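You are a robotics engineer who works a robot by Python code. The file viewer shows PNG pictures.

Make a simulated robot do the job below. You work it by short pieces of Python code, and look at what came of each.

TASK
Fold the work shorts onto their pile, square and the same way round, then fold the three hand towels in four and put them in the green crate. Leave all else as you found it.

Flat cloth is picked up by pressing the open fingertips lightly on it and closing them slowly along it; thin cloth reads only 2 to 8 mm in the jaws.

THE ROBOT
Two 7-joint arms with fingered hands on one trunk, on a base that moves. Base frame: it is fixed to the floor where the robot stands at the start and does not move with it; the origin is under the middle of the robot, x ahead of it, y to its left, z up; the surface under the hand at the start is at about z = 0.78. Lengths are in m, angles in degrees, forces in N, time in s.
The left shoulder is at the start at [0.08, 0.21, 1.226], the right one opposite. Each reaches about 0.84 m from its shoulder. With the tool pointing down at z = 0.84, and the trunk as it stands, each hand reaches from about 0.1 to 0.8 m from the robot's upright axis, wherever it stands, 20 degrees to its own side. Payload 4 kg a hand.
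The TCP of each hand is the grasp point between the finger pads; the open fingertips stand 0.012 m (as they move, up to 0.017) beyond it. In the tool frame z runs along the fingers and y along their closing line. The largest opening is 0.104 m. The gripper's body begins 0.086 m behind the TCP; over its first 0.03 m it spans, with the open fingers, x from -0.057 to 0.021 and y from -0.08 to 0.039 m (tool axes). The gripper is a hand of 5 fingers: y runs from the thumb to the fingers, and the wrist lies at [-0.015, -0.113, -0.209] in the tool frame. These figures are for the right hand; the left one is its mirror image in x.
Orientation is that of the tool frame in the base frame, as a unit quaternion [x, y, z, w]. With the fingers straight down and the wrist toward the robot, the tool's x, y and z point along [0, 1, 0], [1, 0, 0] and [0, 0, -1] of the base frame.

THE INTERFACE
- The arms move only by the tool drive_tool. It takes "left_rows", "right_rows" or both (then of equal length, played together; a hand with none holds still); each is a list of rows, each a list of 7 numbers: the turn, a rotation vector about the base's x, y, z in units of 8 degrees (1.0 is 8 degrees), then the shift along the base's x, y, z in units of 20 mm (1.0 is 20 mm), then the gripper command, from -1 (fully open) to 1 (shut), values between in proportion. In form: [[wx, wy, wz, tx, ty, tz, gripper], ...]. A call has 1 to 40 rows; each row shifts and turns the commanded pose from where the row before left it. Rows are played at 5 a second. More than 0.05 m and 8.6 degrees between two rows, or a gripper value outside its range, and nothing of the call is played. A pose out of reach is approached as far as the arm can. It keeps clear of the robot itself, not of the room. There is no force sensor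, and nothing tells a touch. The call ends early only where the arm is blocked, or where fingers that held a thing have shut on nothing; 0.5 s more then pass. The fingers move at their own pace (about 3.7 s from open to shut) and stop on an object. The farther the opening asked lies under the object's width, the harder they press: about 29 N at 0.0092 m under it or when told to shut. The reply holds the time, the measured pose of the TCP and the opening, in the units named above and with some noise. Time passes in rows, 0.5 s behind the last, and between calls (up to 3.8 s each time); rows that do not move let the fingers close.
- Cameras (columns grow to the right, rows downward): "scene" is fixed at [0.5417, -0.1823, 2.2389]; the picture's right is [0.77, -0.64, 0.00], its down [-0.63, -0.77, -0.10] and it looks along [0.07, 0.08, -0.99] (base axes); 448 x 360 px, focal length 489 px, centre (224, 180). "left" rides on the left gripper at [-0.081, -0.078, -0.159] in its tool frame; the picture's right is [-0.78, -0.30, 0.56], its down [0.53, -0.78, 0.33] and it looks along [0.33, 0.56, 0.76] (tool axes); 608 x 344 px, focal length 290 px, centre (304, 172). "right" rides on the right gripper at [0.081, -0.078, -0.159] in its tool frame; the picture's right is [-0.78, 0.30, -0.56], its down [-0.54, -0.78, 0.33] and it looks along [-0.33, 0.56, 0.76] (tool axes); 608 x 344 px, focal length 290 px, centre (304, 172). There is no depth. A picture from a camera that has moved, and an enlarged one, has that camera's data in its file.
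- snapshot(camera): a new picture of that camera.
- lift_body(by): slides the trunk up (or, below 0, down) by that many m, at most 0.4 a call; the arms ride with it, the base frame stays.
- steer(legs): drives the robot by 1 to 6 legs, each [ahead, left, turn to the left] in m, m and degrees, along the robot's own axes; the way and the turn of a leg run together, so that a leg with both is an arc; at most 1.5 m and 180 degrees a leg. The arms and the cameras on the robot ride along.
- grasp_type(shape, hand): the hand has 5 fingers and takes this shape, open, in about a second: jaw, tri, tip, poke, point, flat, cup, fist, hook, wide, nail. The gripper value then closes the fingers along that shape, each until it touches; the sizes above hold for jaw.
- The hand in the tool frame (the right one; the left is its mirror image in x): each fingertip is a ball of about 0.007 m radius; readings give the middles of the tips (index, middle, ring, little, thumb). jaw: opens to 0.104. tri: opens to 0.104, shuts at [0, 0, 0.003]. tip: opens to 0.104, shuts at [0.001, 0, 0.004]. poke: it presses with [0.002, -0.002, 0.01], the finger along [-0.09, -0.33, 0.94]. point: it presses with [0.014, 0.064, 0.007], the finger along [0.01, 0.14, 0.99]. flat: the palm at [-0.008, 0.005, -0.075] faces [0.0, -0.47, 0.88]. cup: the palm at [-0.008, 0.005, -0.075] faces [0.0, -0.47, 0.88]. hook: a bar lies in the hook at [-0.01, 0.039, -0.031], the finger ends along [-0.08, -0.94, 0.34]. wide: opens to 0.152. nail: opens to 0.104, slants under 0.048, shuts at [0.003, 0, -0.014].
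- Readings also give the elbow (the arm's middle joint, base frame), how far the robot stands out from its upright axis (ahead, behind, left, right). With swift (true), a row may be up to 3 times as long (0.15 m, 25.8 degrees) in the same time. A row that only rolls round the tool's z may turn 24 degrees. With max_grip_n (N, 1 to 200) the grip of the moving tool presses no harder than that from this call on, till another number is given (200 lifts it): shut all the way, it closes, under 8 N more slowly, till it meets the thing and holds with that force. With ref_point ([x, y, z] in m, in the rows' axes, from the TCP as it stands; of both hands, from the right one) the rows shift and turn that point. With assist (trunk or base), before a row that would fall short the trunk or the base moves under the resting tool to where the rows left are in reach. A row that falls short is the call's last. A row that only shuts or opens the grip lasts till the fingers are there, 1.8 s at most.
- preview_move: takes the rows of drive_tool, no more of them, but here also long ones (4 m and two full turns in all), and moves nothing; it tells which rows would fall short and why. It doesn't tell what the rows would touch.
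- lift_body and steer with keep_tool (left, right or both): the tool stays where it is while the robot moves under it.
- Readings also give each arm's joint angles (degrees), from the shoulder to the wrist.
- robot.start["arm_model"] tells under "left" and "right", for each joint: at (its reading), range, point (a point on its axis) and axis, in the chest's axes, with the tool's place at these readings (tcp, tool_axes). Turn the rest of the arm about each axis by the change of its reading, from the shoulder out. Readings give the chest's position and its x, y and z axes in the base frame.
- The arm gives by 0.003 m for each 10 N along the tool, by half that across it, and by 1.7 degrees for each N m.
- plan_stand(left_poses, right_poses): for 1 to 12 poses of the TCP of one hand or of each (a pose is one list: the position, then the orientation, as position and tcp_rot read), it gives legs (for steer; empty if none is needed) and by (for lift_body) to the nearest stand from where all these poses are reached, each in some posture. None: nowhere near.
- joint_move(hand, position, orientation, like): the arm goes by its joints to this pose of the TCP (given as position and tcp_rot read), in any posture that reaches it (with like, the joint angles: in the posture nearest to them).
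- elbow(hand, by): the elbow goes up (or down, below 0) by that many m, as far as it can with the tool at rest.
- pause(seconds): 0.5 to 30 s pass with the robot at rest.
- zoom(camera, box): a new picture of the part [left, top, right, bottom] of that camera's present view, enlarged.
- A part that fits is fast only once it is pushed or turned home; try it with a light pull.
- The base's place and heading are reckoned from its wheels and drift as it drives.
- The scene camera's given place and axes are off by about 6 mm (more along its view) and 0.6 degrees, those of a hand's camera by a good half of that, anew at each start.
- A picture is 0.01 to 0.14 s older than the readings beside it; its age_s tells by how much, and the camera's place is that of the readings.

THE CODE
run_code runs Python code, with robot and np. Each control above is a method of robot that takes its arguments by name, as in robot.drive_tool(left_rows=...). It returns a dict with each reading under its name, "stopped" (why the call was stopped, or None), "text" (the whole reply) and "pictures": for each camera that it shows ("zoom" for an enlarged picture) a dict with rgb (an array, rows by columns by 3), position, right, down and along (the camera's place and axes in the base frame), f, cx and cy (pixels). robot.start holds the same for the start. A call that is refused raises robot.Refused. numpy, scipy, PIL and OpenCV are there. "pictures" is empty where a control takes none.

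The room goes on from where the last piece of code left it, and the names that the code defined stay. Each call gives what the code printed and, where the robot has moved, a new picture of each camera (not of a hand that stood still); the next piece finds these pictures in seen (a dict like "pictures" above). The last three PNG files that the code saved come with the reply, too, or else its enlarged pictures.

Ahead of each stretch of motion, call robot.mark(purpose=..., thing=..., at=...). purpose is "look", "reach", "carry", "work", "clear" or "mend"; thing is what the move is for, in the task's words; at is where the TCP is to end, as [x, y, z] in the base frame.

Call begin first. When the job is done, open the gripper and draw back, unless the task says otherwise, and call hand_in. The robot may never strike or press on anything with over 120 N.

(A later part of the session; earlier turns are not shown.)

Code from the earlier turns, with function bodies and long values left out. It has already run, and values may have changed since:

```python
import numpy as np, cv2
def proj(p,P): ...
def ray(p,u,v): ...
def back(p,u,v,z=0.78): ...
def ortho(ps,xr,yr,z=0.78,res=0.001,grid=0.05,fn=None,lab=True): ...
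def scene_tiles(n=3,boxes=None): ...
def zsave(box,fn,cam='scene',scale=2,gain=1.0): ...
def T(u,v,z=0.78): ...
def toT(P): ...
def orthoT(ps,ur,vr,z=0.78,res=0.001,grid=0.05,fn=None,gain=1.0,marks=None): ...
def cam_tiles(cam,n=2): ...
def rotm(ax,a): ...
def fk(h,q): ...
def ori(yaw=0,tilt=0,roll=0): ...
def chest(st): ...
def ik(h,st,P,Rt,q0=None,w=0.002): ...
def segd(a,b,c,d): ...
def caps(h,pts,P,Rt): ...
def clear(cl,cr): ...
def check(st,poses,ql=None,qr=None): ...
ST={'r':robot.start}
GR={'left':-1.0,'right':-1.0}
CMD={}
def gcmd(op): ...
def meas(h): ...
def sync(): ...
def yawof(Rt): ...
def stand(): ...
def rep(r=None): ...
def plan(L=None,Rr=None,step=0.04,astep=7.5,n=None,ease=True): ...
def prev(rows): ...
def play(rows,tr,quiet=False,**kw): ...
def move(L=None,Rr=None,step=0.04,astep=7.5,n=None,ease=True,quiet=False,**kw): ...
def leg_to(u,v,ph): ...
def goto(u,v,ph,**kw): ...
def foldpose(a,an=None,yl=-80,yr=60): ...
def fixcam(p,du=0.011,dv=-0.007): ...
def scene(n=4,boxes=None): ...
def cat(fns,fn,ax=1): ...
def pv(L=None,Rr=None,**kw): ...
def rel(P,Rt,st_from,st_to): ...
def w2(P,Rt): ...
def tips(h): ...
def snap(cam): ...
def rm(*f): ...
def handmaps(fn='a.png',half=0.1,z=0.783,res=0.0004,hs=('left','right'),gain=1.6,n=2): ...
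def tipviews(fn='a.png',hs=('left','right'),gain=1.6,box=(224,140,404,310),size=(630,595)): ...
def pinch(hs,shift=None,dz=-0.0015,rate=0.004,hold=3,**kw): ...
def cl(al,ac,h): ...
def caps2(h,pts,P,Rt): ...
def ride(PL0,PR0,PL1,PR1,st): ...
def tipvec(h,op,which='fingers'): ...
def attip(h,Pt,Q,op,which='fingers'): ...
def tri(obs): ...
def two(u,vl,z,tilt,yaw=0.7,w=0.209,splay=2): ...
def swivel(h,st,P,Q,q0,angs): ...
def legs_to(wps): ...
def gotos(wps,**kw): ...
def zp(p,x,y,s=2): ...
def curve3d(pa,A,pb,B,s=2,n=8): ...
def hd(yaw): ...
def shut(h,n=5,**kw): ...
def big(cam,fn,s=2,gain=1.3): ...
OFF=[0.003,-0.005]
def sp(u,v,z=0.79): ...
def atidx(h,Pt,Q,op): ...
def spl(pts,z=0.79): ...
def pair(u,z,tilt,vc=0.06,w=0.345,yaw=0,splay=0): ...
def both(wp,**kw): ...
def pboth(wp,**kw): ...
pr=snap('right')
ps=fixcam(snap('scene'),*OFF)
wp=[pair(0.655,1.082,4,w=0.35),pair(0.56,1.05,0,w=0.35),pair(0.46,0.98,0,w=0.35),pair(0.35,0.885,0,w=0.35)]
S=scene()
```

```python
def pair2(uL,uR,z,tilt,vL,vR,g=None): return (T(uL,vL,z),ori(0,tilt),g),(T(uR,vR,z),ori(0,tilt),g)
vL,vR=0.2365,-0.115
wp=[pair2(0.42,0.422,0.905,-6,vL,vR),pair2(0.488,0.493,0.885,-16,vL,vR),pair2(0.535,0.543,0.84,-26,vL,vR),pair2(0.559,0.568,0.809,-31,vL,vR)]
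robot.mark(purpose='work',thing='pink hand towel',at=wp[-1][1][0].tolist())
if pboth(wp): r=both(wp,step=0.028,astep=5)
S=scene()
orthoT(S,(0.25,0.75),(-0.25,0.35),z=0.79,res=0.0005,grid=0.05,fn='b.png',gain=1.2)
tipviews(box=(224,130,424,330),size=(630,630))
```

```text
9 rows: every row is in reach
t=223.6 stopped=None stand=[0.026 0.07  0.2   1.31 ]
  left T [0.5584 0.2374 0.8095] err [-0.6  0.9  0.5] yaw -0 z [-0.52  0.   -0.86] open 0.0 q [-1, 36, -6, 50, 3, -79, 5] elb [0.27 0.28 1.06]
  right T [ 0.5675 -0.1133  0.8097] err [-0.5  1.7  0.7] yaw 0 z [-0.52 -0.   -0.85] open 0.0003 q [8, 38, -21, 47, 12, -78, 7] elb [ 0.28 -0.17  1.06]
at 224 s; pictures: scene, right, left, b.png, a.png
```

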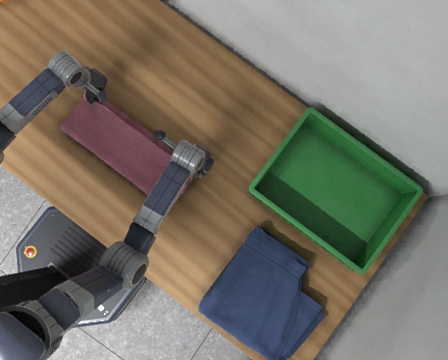

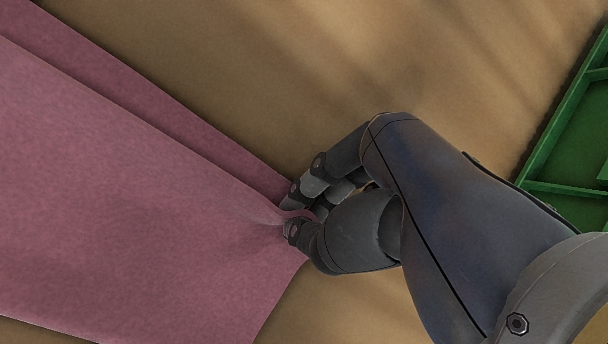

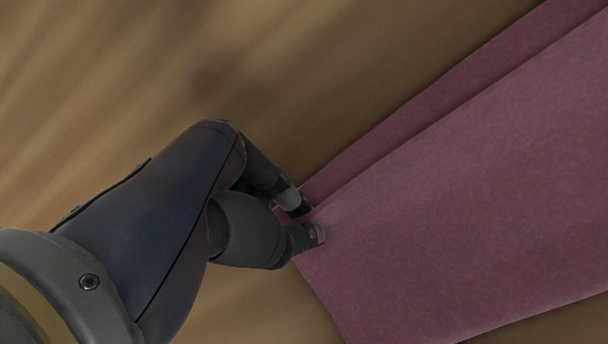

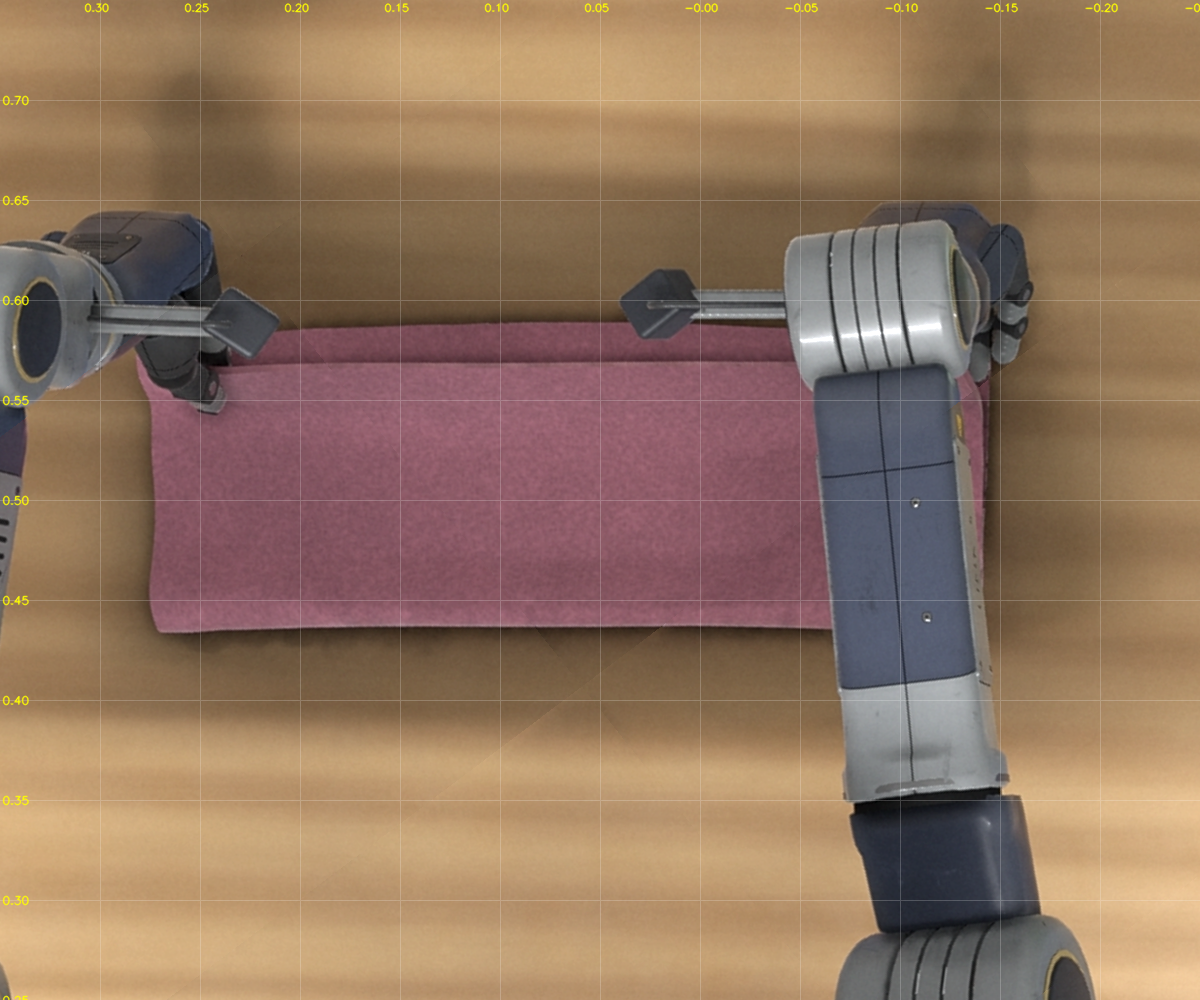

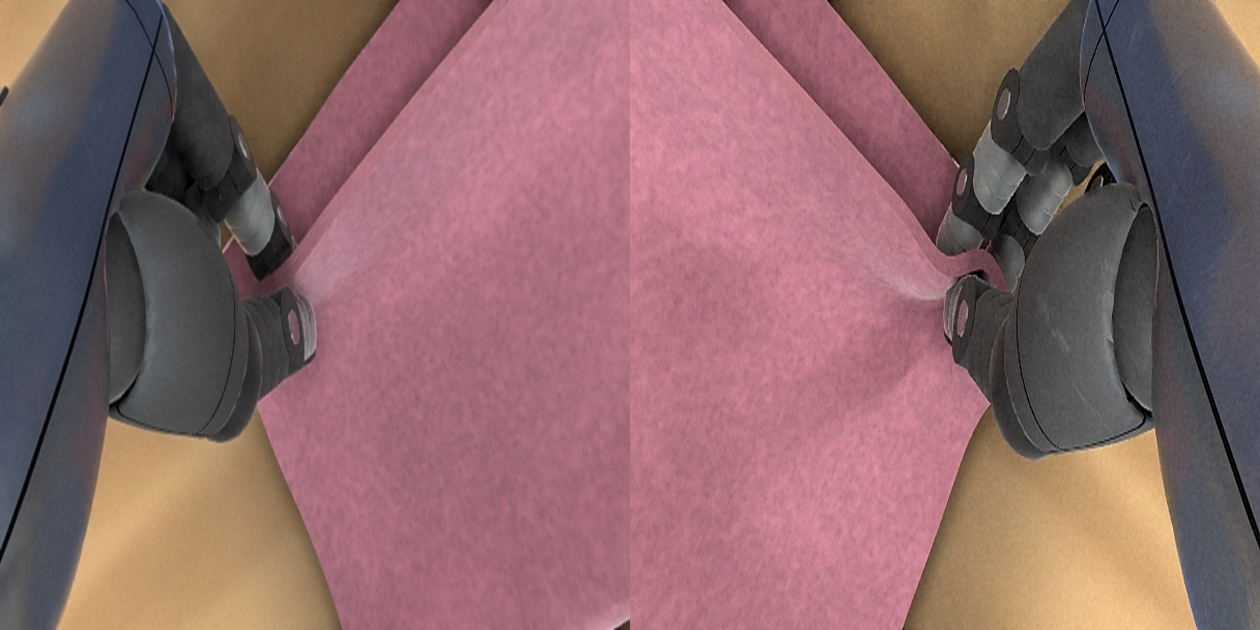

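```python
robot.mark(purpose='clear',thing='pink hand towel',at=T(0.60,-0.115,0.87).tolist())
wp=[pair2(0.563,0.572,0.808,-31,vL,vR,1.0)]
r=both(wp,n=1,ease=False,quiet=True)
g=gcmd(0.018)
r=both([pair2(0.563,0.572,0.808,-31,vL,vR,g)],n=3,ease=False,quiet=True,max_grip_n=200)
wp=[pair2(0.598,0.605,0.812,-28,vL,vR,gcmd(0.024)),pair2(0.605,0.61,0.86,-15,vL,vR,gcmd(0.04))]
r=both(wp,step=0.014,astep=5)
S=scene()
orthoT(S,(0.25,0.75),(-0.25,0.35),z=0.788,res=0.0005,grid=0.05,fn='b.png',gain=1.2)
```

```text
t=228.4 stopped=None stand=[0.026 0.07  0.2   1.31 ]
  left T [0.6046 0.2373 0.8603] err [-0.4  0.8  0.3] yaw 0 z [-0.26  0.   -0.97] open 0.0411 q [0, 32, -6, 64, 1, -73, 6] elb [0.25 0.28 1.04]
  right T [ 0.61   -0.1143  0.8599] err [-0.   0.7 -0.1] yaw 0 z [-0.26 -0.   -0.97] open 0.0367 q [11, 34, -21, 63, 8, -72, 8] elb [ 0.26 -0.17  1.05]
at 228 s; pictures: scene, right, left, b.png
```

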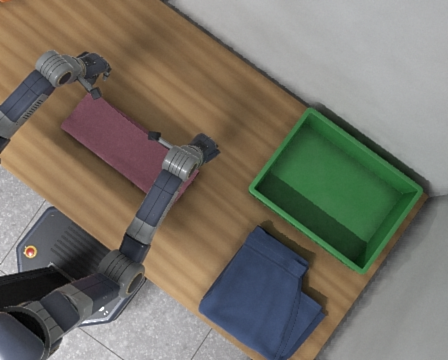

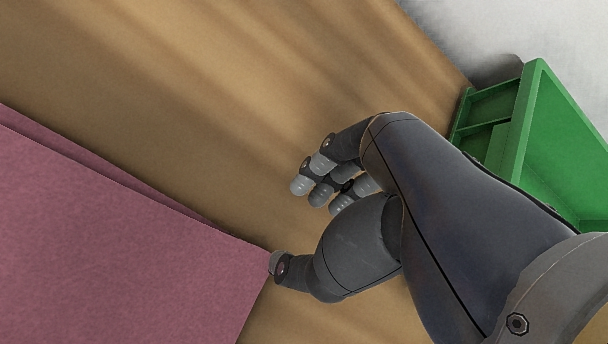

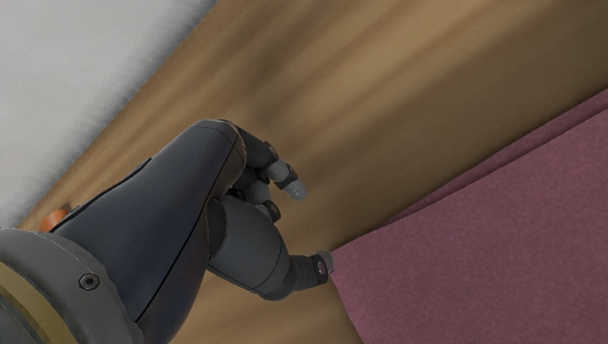

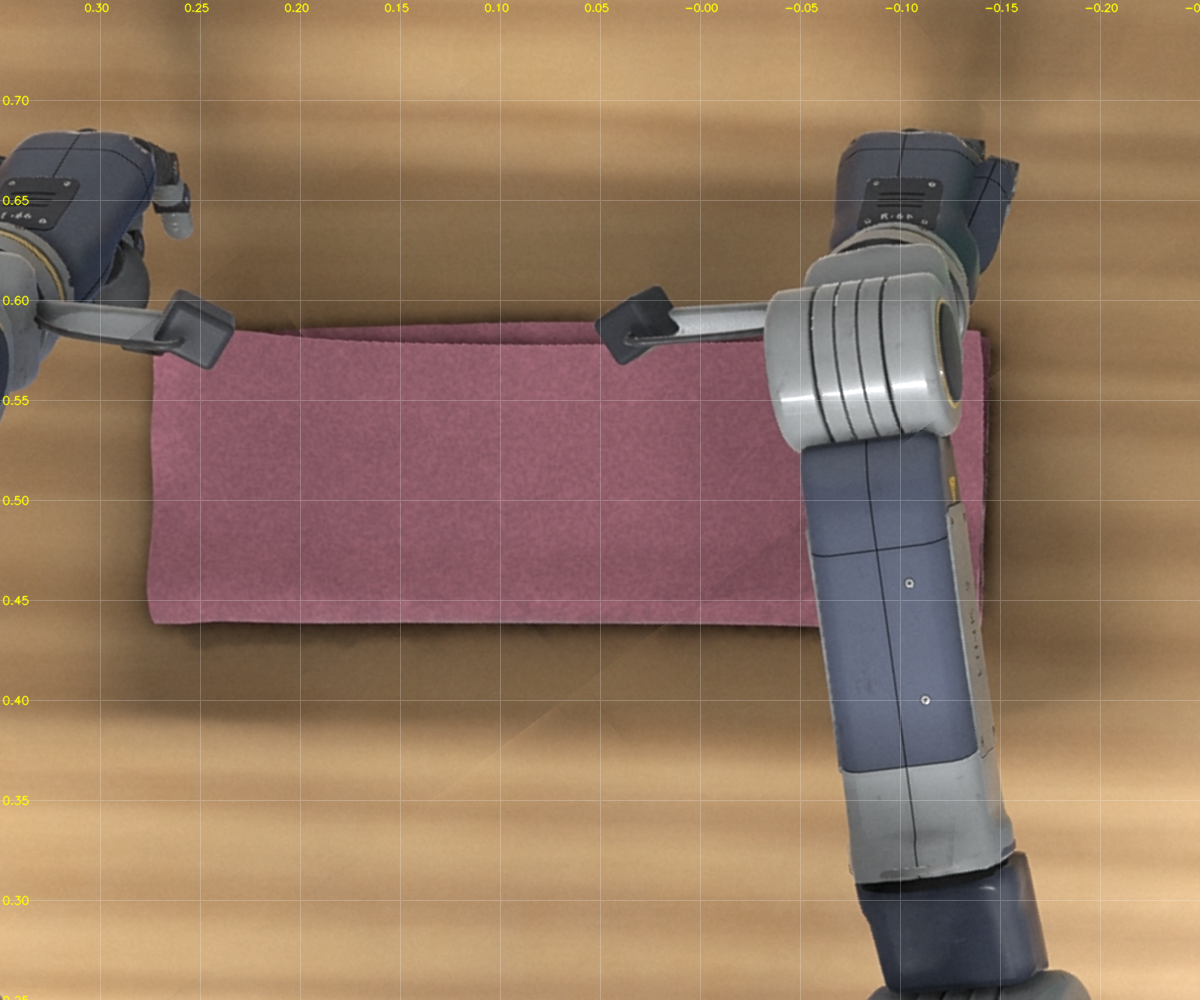

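```python
print(stand())
rep()
S=scene()
ps=[S]
```

```text
(np.float64(0.02585660332047242), np.float64(0.06982446608981506), np.float64(0.1999999999999993), 1.3104)
t=228.4 stopped=None stand=[0.026 0.07  0.2   1.31 ]
  left T [0.6046 0.2373 0.8603] err [-0.4  0.8  0.3] yaw 0 z [-0.26  0.   -0.97] open 0.0411 q [0, 32, -6, 64, 1, -73, 6] elb [0.25 0.28 1.04]
  right T [ 0.61   -0.1143  0.8599] err [-0.   0.7 -0.1] yaw 0 z [-0.26 -0.   -0.97] open 0.0367 q [11, 34, -21, 63, 8, -72, 8] elb [ 0.26 -0.17  1.05]
at 228 s; pictures: 906_zoom.png, 907_zoom.png, 908_zoom.png
```

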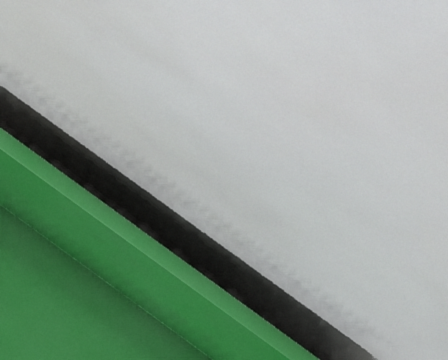

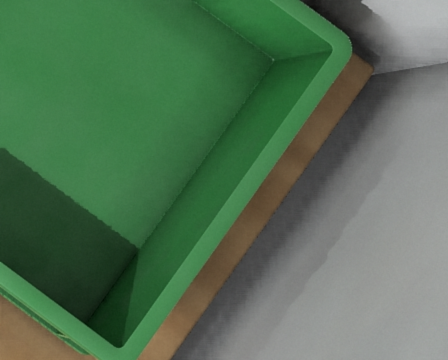

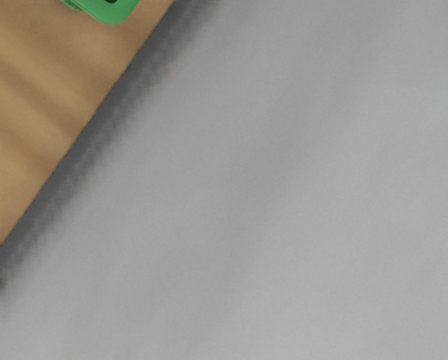

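```python
ps=S
_=orthoT(S,(0.2,1.0),(-0.8,0.6),res=0.0015,fn='/tmp/o.png')
```

```text
at 228 s; pictures: o.png
```

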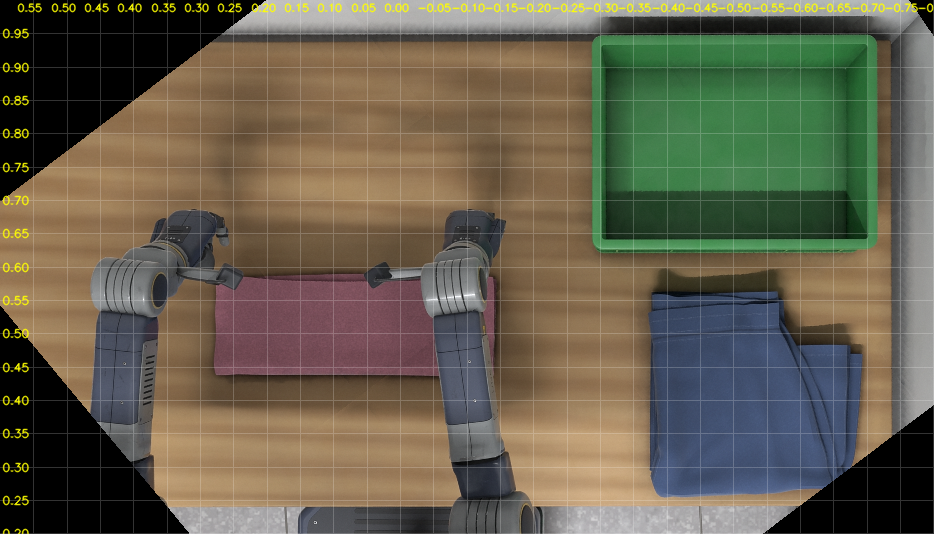

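```python
st1=stand(); print(st1)
QL=ori(-90,1)
PRp=T(0.39,-0.18,1.05); QRp=ori(0,0)
Lw=[(T(0.57,0.17,0.875),ori(-40,-5),gcmd(0.07)),(T(0.512,0.072,0.835),ori(-88,1),gcmd(0.052)),(T(0.508,0.065,0.806),QL,gcmd(0.052))]
Rw=[(T(0.53,-0.15,0.95),ori(0,-8),None),(T(0.42,-0.175,1.03),ori(0,-2),None),(PRp,QRp,None)]
pv(Lw,Rw)
ql,qr=check(st1,[(a[0],a[1],b[0],b[1]) for a,b in zip(Lw,Rw)]+[(T(0.52,0.065,1.11),ori(-90,5),PRp,QRp)])
st2=(0.17,-0.30,-12,1.26)
PR2,QR2=rel(PRp,QRp,st1,st2); print(toT(PR2))
PL2,QL2=rel(T(0.52,0.065,1.11),ori(-90,5),st1,st2); print(toT(PL2))
check(st2,[(PL2,QL2,PR2,QR2)]+[(T(0.765,v,z),ori(-90,t),PR2,QR2) for v,z,t in [(-0.45,1.12,20),(-0.6,1.05,25),(-0.6,0.99,25),(-0.53,0.94,22),(-0.46,0.87,17),(-0.41,0.81,10)]],ql,qr)
```

```text
(np.float64(0.02585660332047242), np.float64(0.06982446608981506), np.float64(0.1999999999999993), 1.3104)
15 rows: every row is in reach
L [ -3.  26.  -4.  72.  20. -71. -35.] 0.000 0 elb [0.21 0.28 1.03] | R [  3.  20.   2.  96.   2. -87.  -4.] 0.000 0 elb [ 0.19 -0.14  1.02] clr 0.182
L [ -8.  29.  -8.  58.  41. -77. -79.] 0.000 0 elb [0.23 0.27 1.04] | R [   8.    8.    6.  128.    7. -102.  -10.] 0.000 0 elb [ 0.13 -0.14  1.01] clr 0.223
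L [ -9.  30.  -8.  51.  42. -73. -84.] 0.000 0 elb [0.23 0.26 1.04] | R [  10.    6.    8.  136.   10. -106.  -12.] 0.000 0 elb [ 0.12 -0.14  1.01] clr 0.252
L [  -8.   51.   -5.   78.   49. -110.  -54.] 0.000 0 elb [0.32 0.25 1.11] | R [  10.    6.    8.  136.   10. -106.  -12.] 0.000 0 elb [ 0.12 -0.14  1.01] clr 0.204
[ 0.47312544 -0.62113493  0.9996    ]
[ 0.65196408 -0.40914026  1.0596    ]
L [  -8.   51.   -5.   78.   49. -110.  -54.] 0.000 0 elb [ 0.5  -0.18  1.05] | R [  10.    6.    8.  136.   10. -106.  -12.] 0.000 0 elb [ 0.22 -0.52  0.96] clr 0.204
L [ -7.  65.   2.  54.  51. -93. -57.] 0.000 0 elb [ 0.54 -0.2   1.12] | R [  10.    6.    8.  136.   10. -106.  -12.] 0.000 0 elb [ 0.22 -0.52  0.96] clr 0.277
L [-20.  71.   3.  25.  53. -66. -69.] 0.000 0 elb [ 0.52 -0.26  1.14] | R [  10.    6.    8.  136.   10. -106.  -12.] 0.000 0 elb [ 0.22 -0.52  0.96] clr 0.214
L [-20.  69.   5.  17.  55. -61. -79.] 0.000 0 elb [ 0.52 -0.26  1.13] | R [  10.    6.    8.  136.   10. -106.  -12.] 0.000 0 elb [ 0.22 -0.52  0.96] clr 0.213
L [-15.  58.   4.  30.  54. -68. -79.] 0.000 0 elb [ 0.51 -0.22  1.08] | R [  10.    6.    8.  136.   10. -106.  -12.] 0.000 0 elb [ 0.22 -0.52  0.96] clr 0.232
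L [ -9.  51.   3.  31.  52. -70. -85.] 0.000 0 elb [ 0.5  -0.19  1.06] | R [  10.    6.    8.  136.   10. -106.  -12.] 0.000 0 elb [ 0.22 -0.52  0.96] clr 0.278
L [ -5.  50.   1.  25.  48. -68. -90.] 0.000 0 elb [ 0.5  -0.18  1.05] | R [  10.    6.    8.  136.   10. -106.  -12.] 0.000 0 elb [ 0.22 -0.52  0.96] clr 0.295
at 228 s; pictures: scene
```

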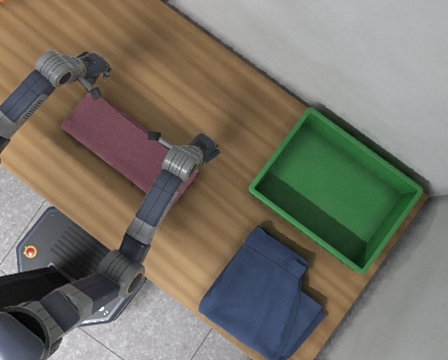

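```python
robot.mark(purpose='reach',thing='pink hand towel (middle of the once-folded strip)',at=T(0.508,0.065,0.7955).tolist())
r=robot.grasp_type(shape='jaw',hand='left'); ST['r']=r; GR['left']=-1
Lw=[(T(0.57,0.17,0.875),ori(-40,-5),gcmd(0.08)),(T(0.512,0.072,0.835),ori(-88,1),gcmd(0.056)),(T(0.508,0.065,0.7975),QL,gcmd(0.054))]
r=move(Lw,Rw,step=[0.04,0.04,0.02])
print(np.round(tips('left'),4))
S=scene(); ps=S
_=orthoT(S,(0.35,0.7),(-0.2,0.35),res=0.0007,fn='/tmp/o.png',marks=list(tips('left')))
```

```text
t=233.0 stopped=None stand=[0.026 0.07  0.2   1.31 ]
  left T [0.5083 0.0652 0.7984] err [0.3 0.2 0.9] yaw -90 z [ 0.   -0.02 -1.  ] open 0.0547 q [-5, 29, -17, 52, 46, -71, -82] elb [0.24 0.28 1.04]
  right T [ 0.3898 -0.1788  1.0505] err [-0.2  1.2  0.5] yaw 0 z [-0.01 -0.   -1.  ] open 0.0371 q [32, 5, -14, 138, 12, -107, -10] elb [ 0.12 -0.15  1.01]
[[0.5026 0.0304 0.7955]
 [0.5196 0.0314 0.7949]
 [0.535  0.0301 0.7991]
 [0.5513 0.0282 0.8114]
 [0.5086 0.1003 0.7947]]
at 233 s; pictures: scene, right, left, o.png
```

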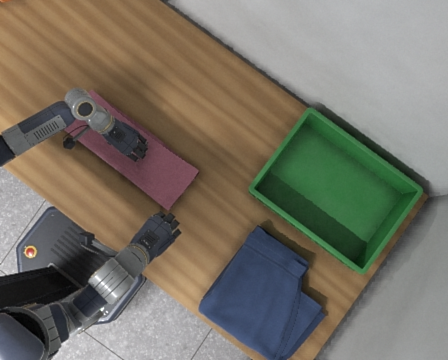

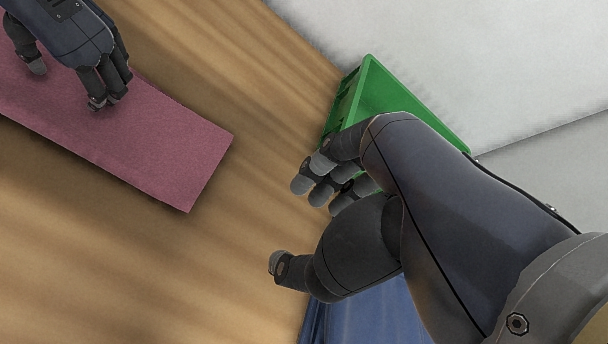

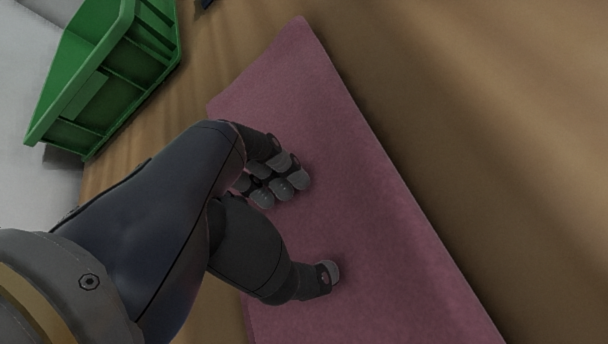

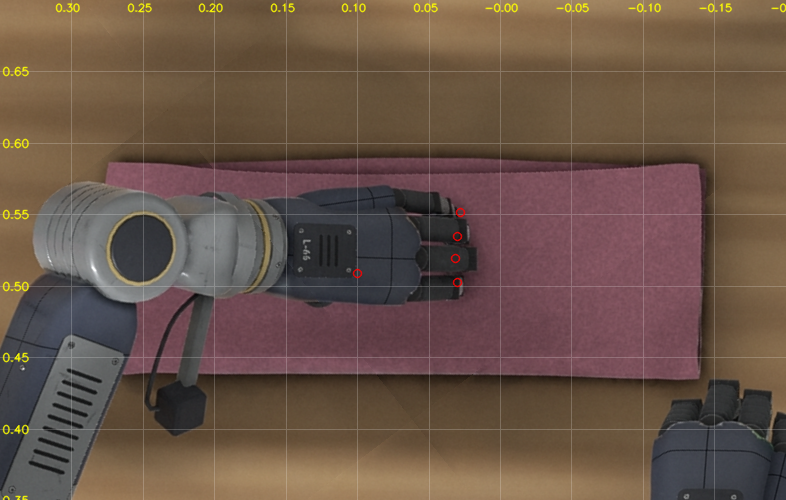

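```python
robot.mark(purpose='reach',thing='pink hand towel (pinch its middle)',at=T(0.508,0.065,0.7945).tolist())
r=pinch(['left'],dz=-0.003,max_grip_n=18)
print(np.round(tips('left'),4))
S=scene(); ps=S
_=orthoT(S,(0.35,0.7),(-0.2,0.35),res=0.0007,fn='/tmp/o.png',marks=list(tips('left')))
p=zsave([40,0,260,150],'/tmp/z.png',cam='right',gain=1.2)
```

```text
t=237.7 stopped=None stand=[0.026 0.07  0.2   1.31 ]
  left T [0.5091 0.0648 0.7975] err [ 1.1 -0.2  3. ] yaw -90 z [ 0.   -0.02 -1.  ] open 0.0156 q [-5, 29, -17, 52, 47, -71, -83] elb [0.24 0.28 1.04]
  right T [ 0.3899 -0.1792  1.0502] err [-0.1  0.8  0.2] yaw 0 z [-0.01 -0.   -1.  ] open 0.0371 q [32, 6, -14, 137, 12, -107, -10] elb [ 0.12 -0.15  1.01]
[[0.5029 0.0506 0.7951]
 [0.5202 0.0496 0.7947]
 [0.5367 0.0529 0.7982]
 [0.5523 0.0521 0.8101]
 [0.5077 0.0707 0.7984]]
at 238 s; pictures: scene, left, o.png, z.png
```

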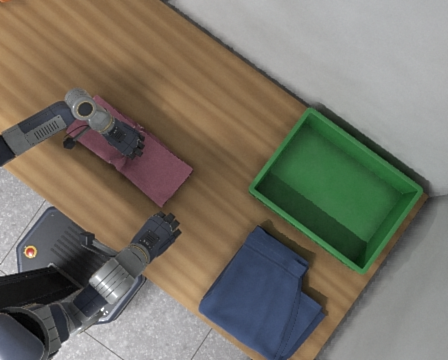

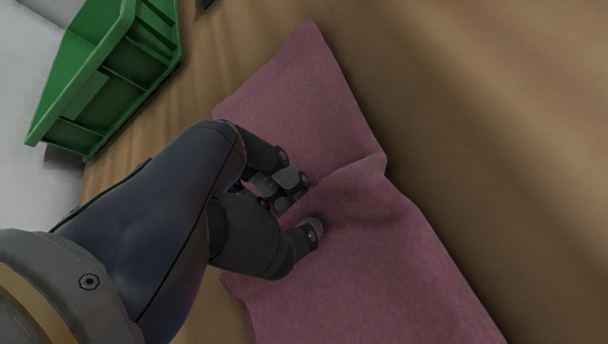

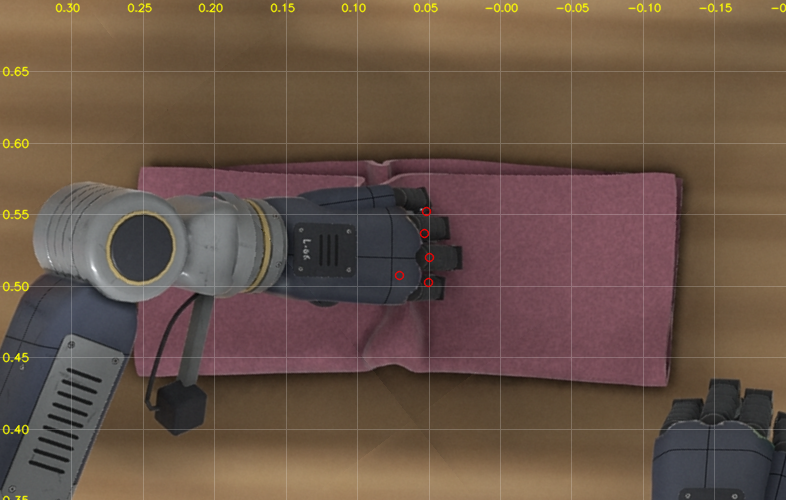

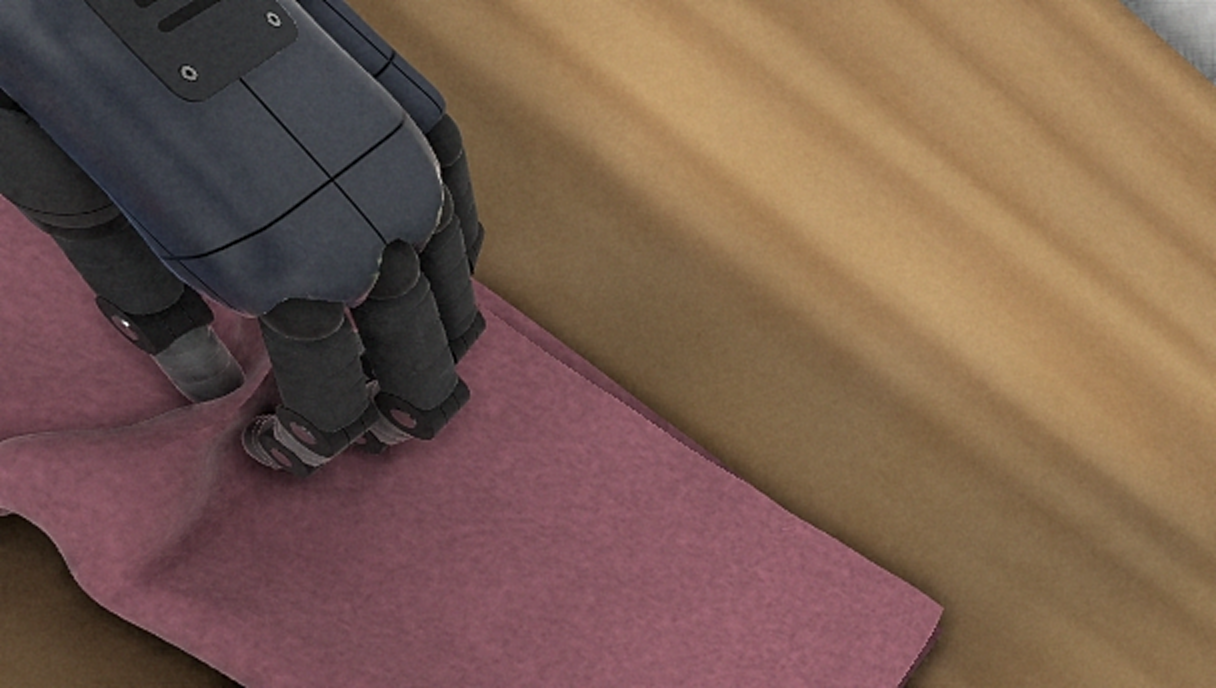

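```python
robot.mark(purpose='work',thing='pink hand towel (second fold: lift by the middle)',at=T(0.52,0.065,1.09).tolist())
r=move([(T(0.508,0.065,0.83),QL,None),(T(0.512,0.065,0.96),ori(-90,2),None),(T(0.52,0.065,1.09),ori(-90,5),None)],step=[0.012,0.025,0.03])
print(np.round(tips('left'),4))
p=big('right','/tmp/z.png',gain=1.1)
p=big('left','/tmp/z2.png',gain=1.5)
```

```text
t=241.1 stopped=None stand=[0.026 0.07  0.2   1.309]
  left T [0.5199 0.0648 1.0906] err [-0.1 -0.2  0.6] yaw -90 z [-0.   -0.09 -1.  ] open 0.0119 q [-3, 48, -14, 81, 54, -106, -51] elb [0.32 0.28 1.09]
  right T [ 0.3902 -0.1791  1.0502] err [0.2 0.9 0.2] yaw 0 z [-0.01 -0.   -1.  ] open 0.0371 q [32, 6, -14, 138, 12, -107, -10] elb [ 0.12 -0.15  1.01]
[[0.5133 0.0494 1.0874]
 [0.5309 0.0504 1.0892]
 [0.5463 0.0557 1.0902]
 [0.5623 0.0549 1.1038]
 [0.5176 0.0699 1.0889]]
at 242 s; pictures: scene, left, z.png, z2.png
```

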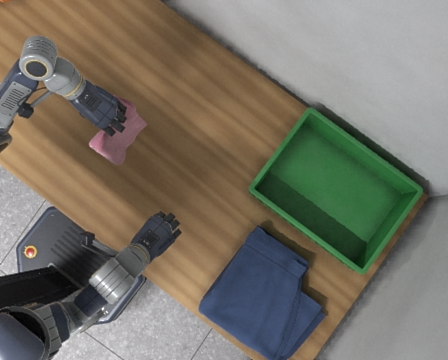

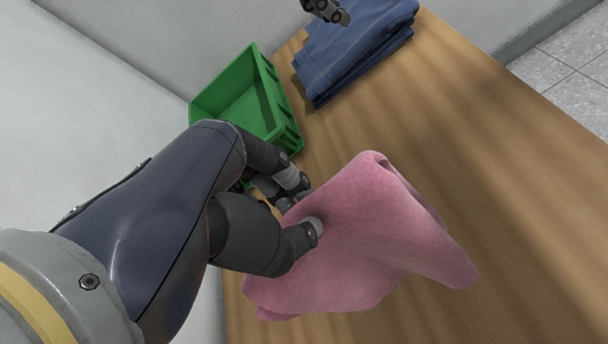

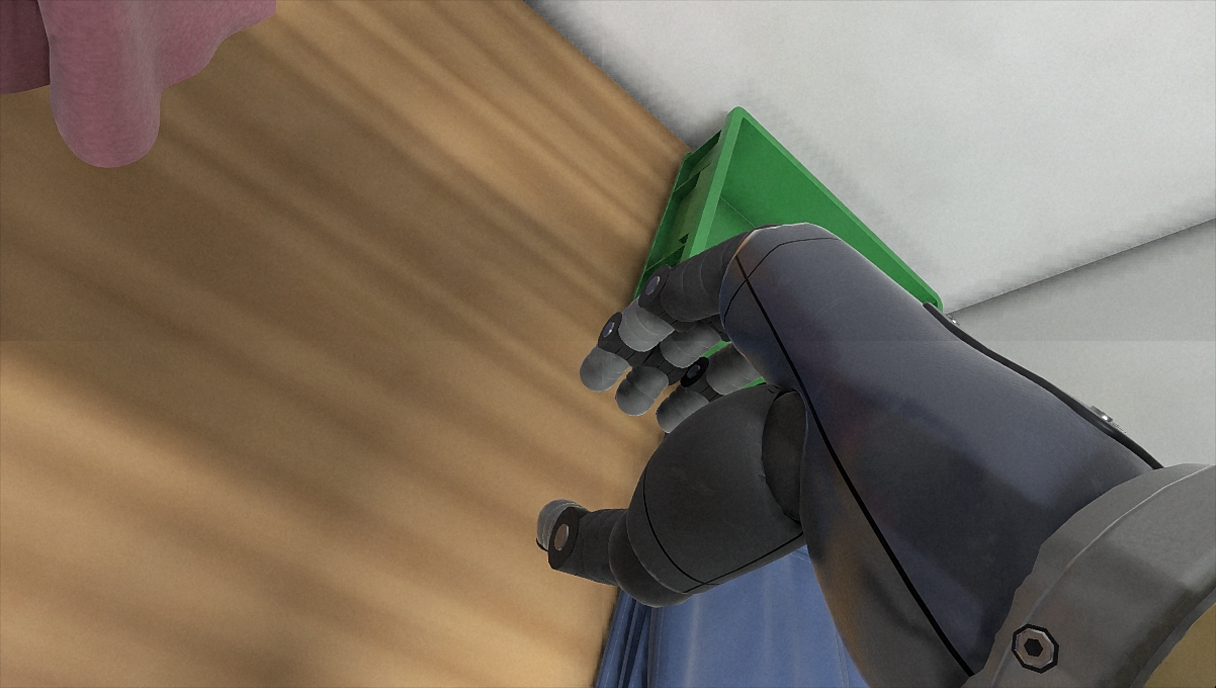

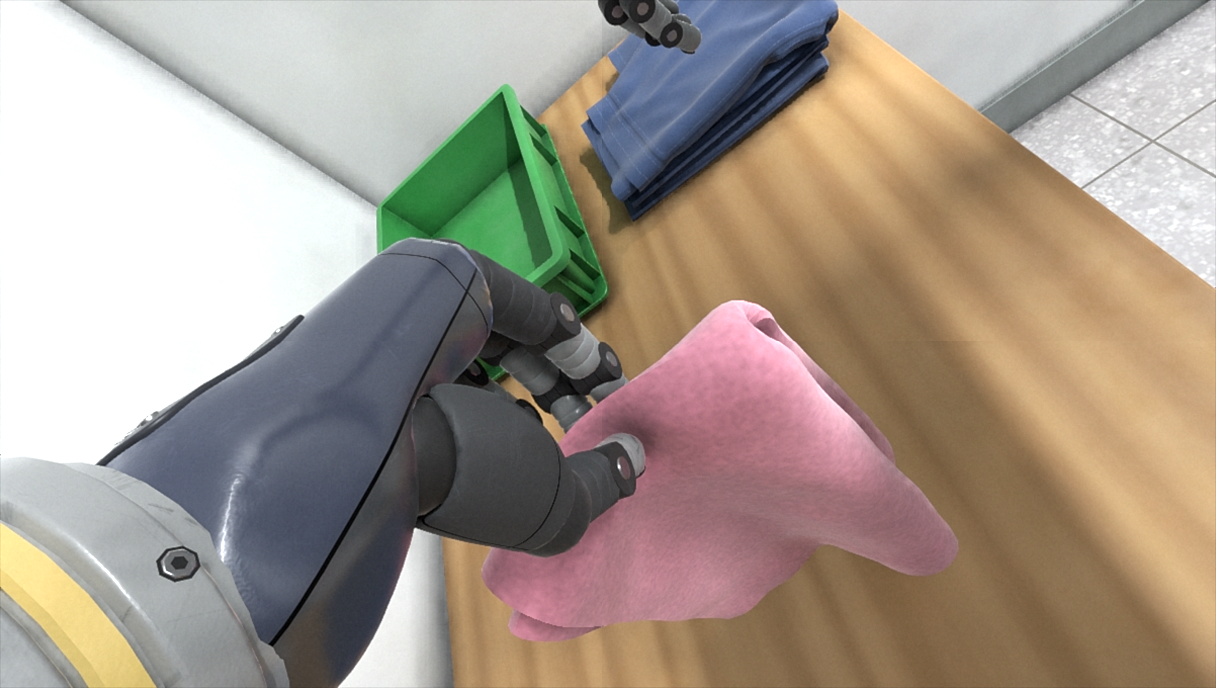

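```python
p=zsave([75,80,165,175],'/tmp/z.png',gain=1.2)
p2=zsave([0,0,180,102],'/tmp/z2.png',cam='right',gain=1.4)
```

```text
at 243 s; pictures: z.png, z2.png
```

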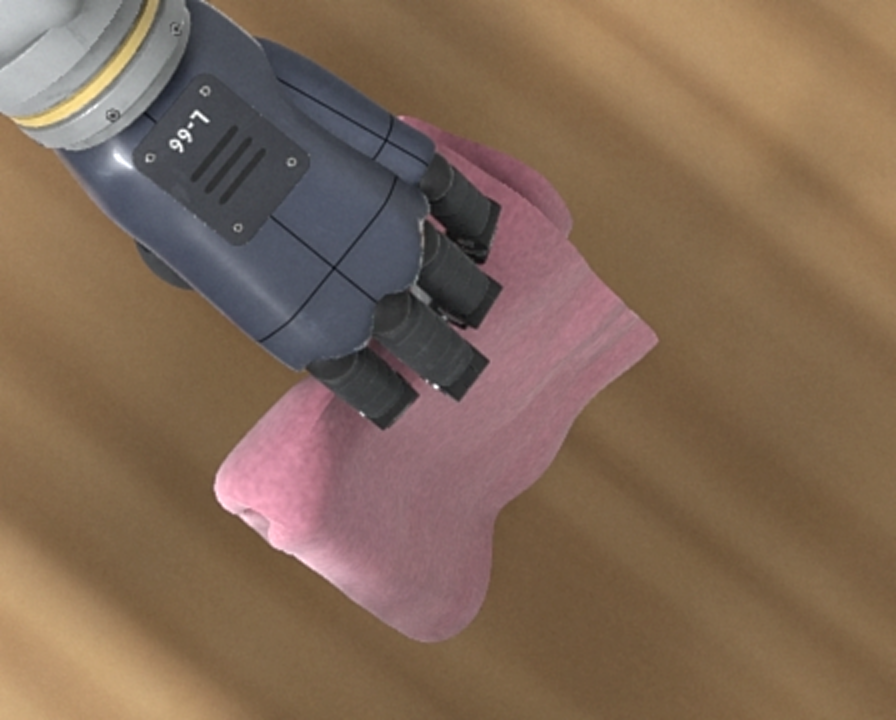

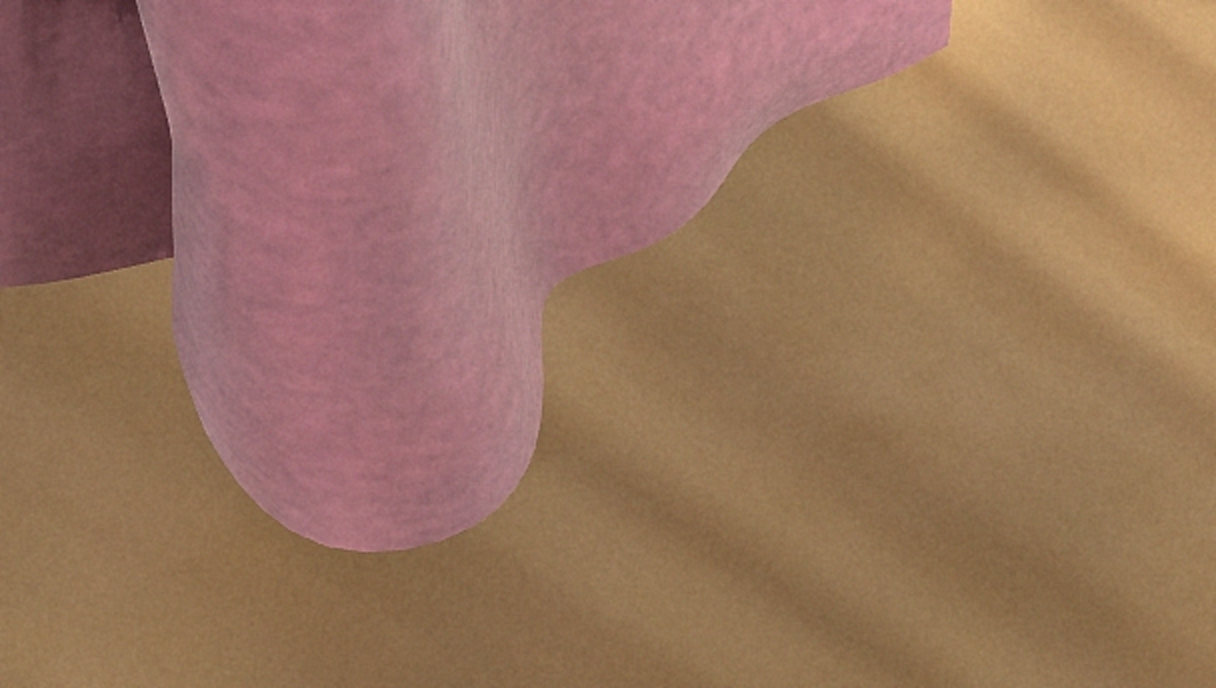

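```python
pl=snap('left'); pr=snap('right'); pz=fixcam(p,*OFF)
for z in (0.88,0.90):
    print('z',z)
    for nm,(x,y) in dict(Lnear=(957,550),Lnear2=(920,575),Lmid=(820,545),Lmid2=(735,617),Lfar=(510,630)).items():
        print(' ',nm,np.round(toT(back(pl,x/2,y/2,z)),3))
    for nm,(x,y) in dict(Rnear=(432,640),Rmid=(495,515),Rfar=(657,340),x=(402,118)).items():
        print(' ',nm,np.round(toT(back(pz,x/2,y/2,z)),3))
print(tri([(pz,657/2,340/2),(p2,948/2,45/2)]))
print(tri([(pz,432/2,640/2),(p2,380/2,550/2)]))
```

```text
z 0.88
  Lnear [0.456 0.093 0.88 ]
  Lnear2 [0.479 0.097 0.88 ]
  Lmid [0.52  0.064 0.88 ]
  Lmid2 [0.586 0.081 0.88 ]
  Lfar [0.764 0.027 0.88 ]
  Rnear [0.456 0.042 0.88 ]
  Rmid [0.507 0.052 0.88 ]
  Rfar [0.595 0.045 0.88 ]
  x [0.604 0.173 0.88 ]
z 0.9
  Lnear [0.455 0.097 0.9  ]
  Lnear2 [0.477 0.101 0.9  ]
  Lmid [0.515 0.069 0.9  ]
  Lmid2 [0.577 0.085 0.9  ]
  Lfar [0.746 0.034 0.9  ]
  Rnear [0.456 0.037 0.9  ]
  Rmid [0.506 0.047 0.9  ]
  Rfar [0.593 0.04  0.9  ]
  x [0.602 0.166 0.9  ]
(array([0.59267222, 0.04024612, 0.9046856 ]), [0.0017, 0.0017])
(array([0.45642175, 0.03618044, 0.90200078]), [0.0001, 0.0001])
at 243 s; pictures: none, as the robot has not moved
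```

```python
st1=stand()
print(ST['r']['text'][-900:])
for st2 in [(0.16,-0.30,-12,1.31),(0.16,-0.30,-12,1.26),(0.16,-0.32,-20,1.31),(0.16,-0.32,-20,1.27)]:
    print(st2)
    PR2,QR2=rel(PRp,QRp,st1,st2); print(' R',np.round(toT(PR2),3))
    check(st2,[(T(0.765,v,z),ori(-90,t),PR2,QR2) for v,z,t in [(-0.6,1.02,22),(-0.6,0.975,22),(-0.53,0.93,20),(-0.46,0.87,17),(-0.40,0.81,10)]],np.array([-3,48,-14,81,54,-106,-51.]),None)
```

```text
, 0.0143, 0.0026], [0.0264, 0.0092, 0.0011], [0.0423, 0.0113, -0.0124], [-0.0022, -0.0052, 0.0013]]
left_joint angles: [-2.7, 48.0, -13.7, 80.6, 53.6, -105.6, -51.2]
left_elbow: [0.2471, 0.342, 1.094]
right_position: [0.4209, -0.0845, 1.0502]
right_tcp_rot: [0.62, 0.785, -0.003, -0.001]
right_opening: 0.0371
right_shape: jaw
right_fingertips: [[0.0055, 0.0272, 0.0043], [-0.0119, 0.0276, 0.0037], [-0.0281, 0.027, 0.0007], [-0.0417, 0.0304, -0.0117], [-0.0005, -0.0268, 0.0031]]
right_joint angles: [32.3, 5.8, -14.3, 137.6, 12.2, -107.3, -10.1]
right_elbow: [0.149, -0.118, 1.009]
left joints allow a turn about the tool's z of: [120.0, -250.0]
trunk travel left (down, up): [-0.685, 0.155]
robot x, y, heading: [0.0091, 0.0739, 13.5]
stands out: [0.56, 0.27, 0.28, 0.31]
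chest position: [0.016, 0.0753, 1.3094]
chest axes: [[0.972, 0.235, -0.0023], [-0.235, 0.972, 0.0004], [0.0023, 0.0002, 1.0]]
(0.16, -0.3, -12, 1.31)
 R [ 0.463 -0.621  1.051]
L [-19.  76.  -3.   2.  64. -56. -85.] 0.002 0 elb [ 0.52 -0.26  1.22] | R [  10.    6.    9.  136.   10. -107.  -12.] 0.000 0 elb [ 0.21 -0.52  1.01] clr 0.217
L [-20.  71.  -2.   2.  66. -52. -89.] 0.008 2 elb [ 0.52 -0.26  1.2 ] | R [  10.    6.    9.  136.   10. -107.  -12.] 0.000 0 elb [ 0.21 -0.52  1.01] clr 0.207
L [-14.  66.  -3.   4.  65. -58. -94.] 0.000 0 elb [ 0.52 -0.23  1.17] | R [  10.    6.    9.  136.   10. -107.  -12.] 0.000 0 elb [ 0.21 -0.52  1.01] clr 0.246
L [  -8.   60.   -3.    5.   65.  -60. -101.] 0.000 0 elb [ 0.52 -0.19  1.14] | R [  10.    6.    9.  136.   10. -107.  -12.] 0.000 0 elb [ 0.21 -0.52  1.01] clr 0.280
L [  -4.   58.   -6.    2.   62.  -58. -104.] 0.004 1 elb [ 0.51 -0.18  1.13] | R [  10.    6.    9.  136.   10. -107.  -12.] 0.000 0 elb [ 0.21 -0.52  1.01] clr 0.296
(0.16, -0.3, -12, 1.26)
 R [ 0.463 -0.621  1.001]
L [-19.  76.  -6.  12.  61. -61. -75.] 0.000 0 elb [ 0.53 -0.26  1.17] | R [  10.    6.    9.  136.   10. -107.  -12.] 0.000 0 elb [ 0.21 -0.52  0.96] clr 0.221
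L [-19.  76.  -3.   2.  64. -57. -84.] 0.001 0 elb [ 0.52 -0.26  1.17] | R [  10.    6.    9.  136.   10. -107.  -12.] 0.000 0 elb [ 0.21 -0.52  0.96] clr 0.217
L [-13.  62.  -5.  22.  61. -64. -80.] 0.000 0 elb [ 0.51 -0.22  1.1 ] | R [  10.    6.    9.  136.   10. -107.  -12.] 0.000 0 elb [ 0.21 -0.52  0.96] clr 0.243
L [ -6.  55.  -6.  25.  60. -67. -86.] 0.000 0 elb [ 0.5  -0.18  1.07] | R [  10.    6.    9.  136.   10. -107.  -12.] 0.000 0 elb [ 0.21 -0.52  0.96] clr 0.286
L [ -2.  53.  -8.  21.  57. -66. -91.] 0.000 0 elb [ 0.5  -0.16  1.06] | R [  10.    6.    9.  136.   10. -107.  -12.] 0.000 0 elb [ 0.21 -0.52  0.96] clr 0.305
(0.16, -0.32, -20, 1.31)
 R [ 0.415 -0.68   1.051]
L [ -8.  59.  -5.  34.  59. -66. -71.] 0.000 0 elb [ 0.52 -0.26  1.14] | R [  10.    6.    9.  136.   10. -107.  -12.] 0.000 0 elb [ 0.18 -0.55  1.01] clr 0.280
L [ -8.  58.  -4.  26.  61. -61. -79.] 0.000 0 elb [ 0.52 -0.26  1.14] | R [  10.    6.    9.  136.   10. -107.  -12.] 0.000 0 elb [ 0.17 -0.55  1.01] clr 0.278
L [ -2.  50.  -4.  34.  60. -66. -82.] 0.000 0 elb [ 0.51 -0.23  1.1 ] | R [  10.    6.    9.  136.   10. -107.  -12.] 0.000 0 elb [ 0.17 -0.55  1.01] clr 0.308
L [  5.  45.  -4.  32.  59. -68. -91.] 0.000 0 elb [ 0.5  -0.2   1.09] | R [  10.    6.    9.  136.   10. -107.  -12.] 0.000 0 elb [ 0.17 -0.55  1.01] clr 0.320
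L [  9.  45.  -6.  24.  56. -66. -97.] 0.000 0 elb [ 0.5  -0.18  1.09] | R [  10.    6.    9.  136.   10. -107.  -12.] 0.000 0 elb [ 0.17 -0.55  1.01] clr 0.320
(0.16, -0.32, -20, 1.27)
 R [ 0.415 -0.68   1.011]
L [ -7.  61.  -6.  38.  57. -69. -65.] 0.000 0 elb [ 0.53 -0.26  1.11] | R [  10.    6.    9.  136.   10. -107.  -12.] 0.000 0 elb [ 0.18 -0.55  0.97] clr 0.279
L [ -8.  59.  -5.  33.  59. -65. -72.] 0.000 0 elb [ 0.52 -0.26  1.1 ] | R [  10.    6.    9.  136.   10. -107.  -12.] 0.000 0 elb [ 0.17 -0.55  0.97] clr 0.280
L [ -1.  50.  -5.  41.  58. -70. -75.] 0.000 0 elb [ 0.51 -0.23  1.06] | R [  10.    6.    9.  136.   10. -107.  -12.] 0.000 0 elb [ 0.17 -0.55  0.97] clr 0.309
L [  5.  44.  -5.  41.  57. -73. -83.] 0.000 0 elb [ 0.49 -0.2   1.04] | R [  10.    6.    9.  136.   10. -107.  -12.] 0.000 0 elb [ 0.17 -0.55  0.97] clr 0.320
L [ 10.  43.  -7.  36.  53. -72. -89.] 0.000 0 elb [ 0.49 -0.18  1.04] | R [  10.    6.    9.  136.   10. -107.  -12.] 0.000 0 elb [ 0.17 -0.55  0.97] clr 0.320
at 243 s; pictures: none, as the robot has not moved
```

```python
st2=(0.16,-0.31,-17,1.31); st3=(0.16,-0.31,-17,1.27)
PR2,QR2=rel(PRp,QRp,st1,st2); print(' R',np.round(toT(PR2),3))
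PL2,QL2=rel(*CMD['left'],st1,st2); print(' L',np.round(toT(PL2),3))
ql,qr=check(st2,[(PL2,QL2,PR2,QR2)]+[(T(u,v,z),ori(-90,t),PR2,QR2) for u,v,z,t in [(0.73,-0.53,1.10,15),(0.755,-0.62,1.06,24),(0.755,-0.625,1.02,24)]],np.array([-3,48,-14,81,54,-106,-51.]),None)
PR3,QR3=rel(PRp,QRp,st1,st3)
_=check(st3,[(T(0.755,v,z),ori(-90,t),PR3,QR3) for v,z,t in [(-0.625,0.98,24),(-0.57,0.96,22),(-0.51,0.915,19),(-0.45,0.86,14),(-0.40,0.812,6)]],ql,qr)
```

```text
R [ 0.434 -0.656  1.051]
 L [ 0.631 -0.461  1.091]
L [  -2.   49.  -14.   78.   54. -105.  -53.] 0.000 0 elb [ 0.5 -0.2  1.1] | R [  10.    6.    9.  136.   10. -107.  -12.] 0.000 0 elb [ 0.19 -0.54  1.01] clr 0.200
L [ -6.  57.  -9.  57.  51. -83. -52.] 0.000 0 elb [ 0.52 -0.22  1.13] | R [  10.    6.    9.  136.   10. -107.  -12.] 0.000 0 elb [ 0.19 -0.54  1.01] clr 0.246
L [-14.  65.  -4.  29.  58. -64. -69.] 0.000 0 elb [ 0.52 -0.27  1.16] | R [  10.    6.    9.  136.   10. -107.  -12.] 0.000 0 elb [ 0.19 -0.54  1.01] clr 0.243
L [-15.  65.  -2.  22.  61. -59. -76.] 0.000 0 elb [ 0.52 -0.27  1.16] | R [  10.    6.    9.  136.   10. -107.  -12.] 0.000 0 elb [ 0.19 -0.54  1.01] clr 0.239
L [-15.  65.  -2.  22.  61. -59. -76.] 0.000 0 elb [ 0.52 -0.27  1.12] | R [  10.    6.    9.  136.   10. -107.  -12.] 0.000 0 elb [ 0.19 -0.54  0.97] clr 0.239
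L [-10.  56.  -4.  34.  58. -66. -73.] 0.000 0 elb [ 0.51 -0.24  1.09] | R [  10.    6.    9.  136.   10. -107.  -12.] 0.000 0 elb [ 0.19 -0.54  0.97] clr 0.256
L [ -5.  50.  -4.  39.  57. -70. -77.] 0.000 0 elb [ 0.5  -0.21  1.06] | R [  10.    6.    9.  136.   10. -107.  -12.] 0.000 0 elb [ 0.19 -0.54  0.97] clr 0.286
L [  1.  45.  -5.  39.  54. -71. -82.] 0.000 0 elb [ 0.49 -0.19  1.05] | R [  10.    6.    9.  136.   10. -107.  -12.] 0.000 0 elb [ 0.19 -0.54  0.97] clr 0.318
L [  4.  44.  -8.  36.  49. -71. -84.] 0.000 0 elb [ 0.49 -0.17  1.04] | R [  10.    6.    9.  136.   10. -107.  -12.] 0.000 0 elb [ 0.19 -0.54  0.97] clr 0.320
at 243 s; pictures: none, as the robot has not moved
```

```python
robot.mark(purpose='carry',thing='pink hand towel to the green crate',at=T(0.755,-0.40,0.812).tolist())
r=goto(0.16,-0.305,-17)
S=scene(); ps=S
_=orthoT(S,(0.1,1.0),(-0.85,0.1),z=0.88,res=0.0012,fn='/tmp/o.png',marks=list(tips('left'))+list(tips('right')))
```

```text
leg [  0.188  -0.353 -17.2  ]
t=246.2 stopped=None stand=[  0.17   -0.307 -16.2     1.309]
  left T [ 0.6409 -0.4478  1.0908] err [0. 0. 0.] yaw -106 z [-0.03 -0.08 -1.  ] open 0.0112 q [-3, 48, -14, 80, 54, -106, -51] elb [ 0.51 -0.19  1.09]
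  right T [ 0.4475 -0.6462  1.0502] err [0. 0. 0.] yaw -16 z [-0.  0. -1.] open 0.0371 q [32, 5, -14, 138, 13, -107, -10] elb [ 0.19 -0.54  1.01]
at 247 s; pictures: scene, right, left, o.png
```

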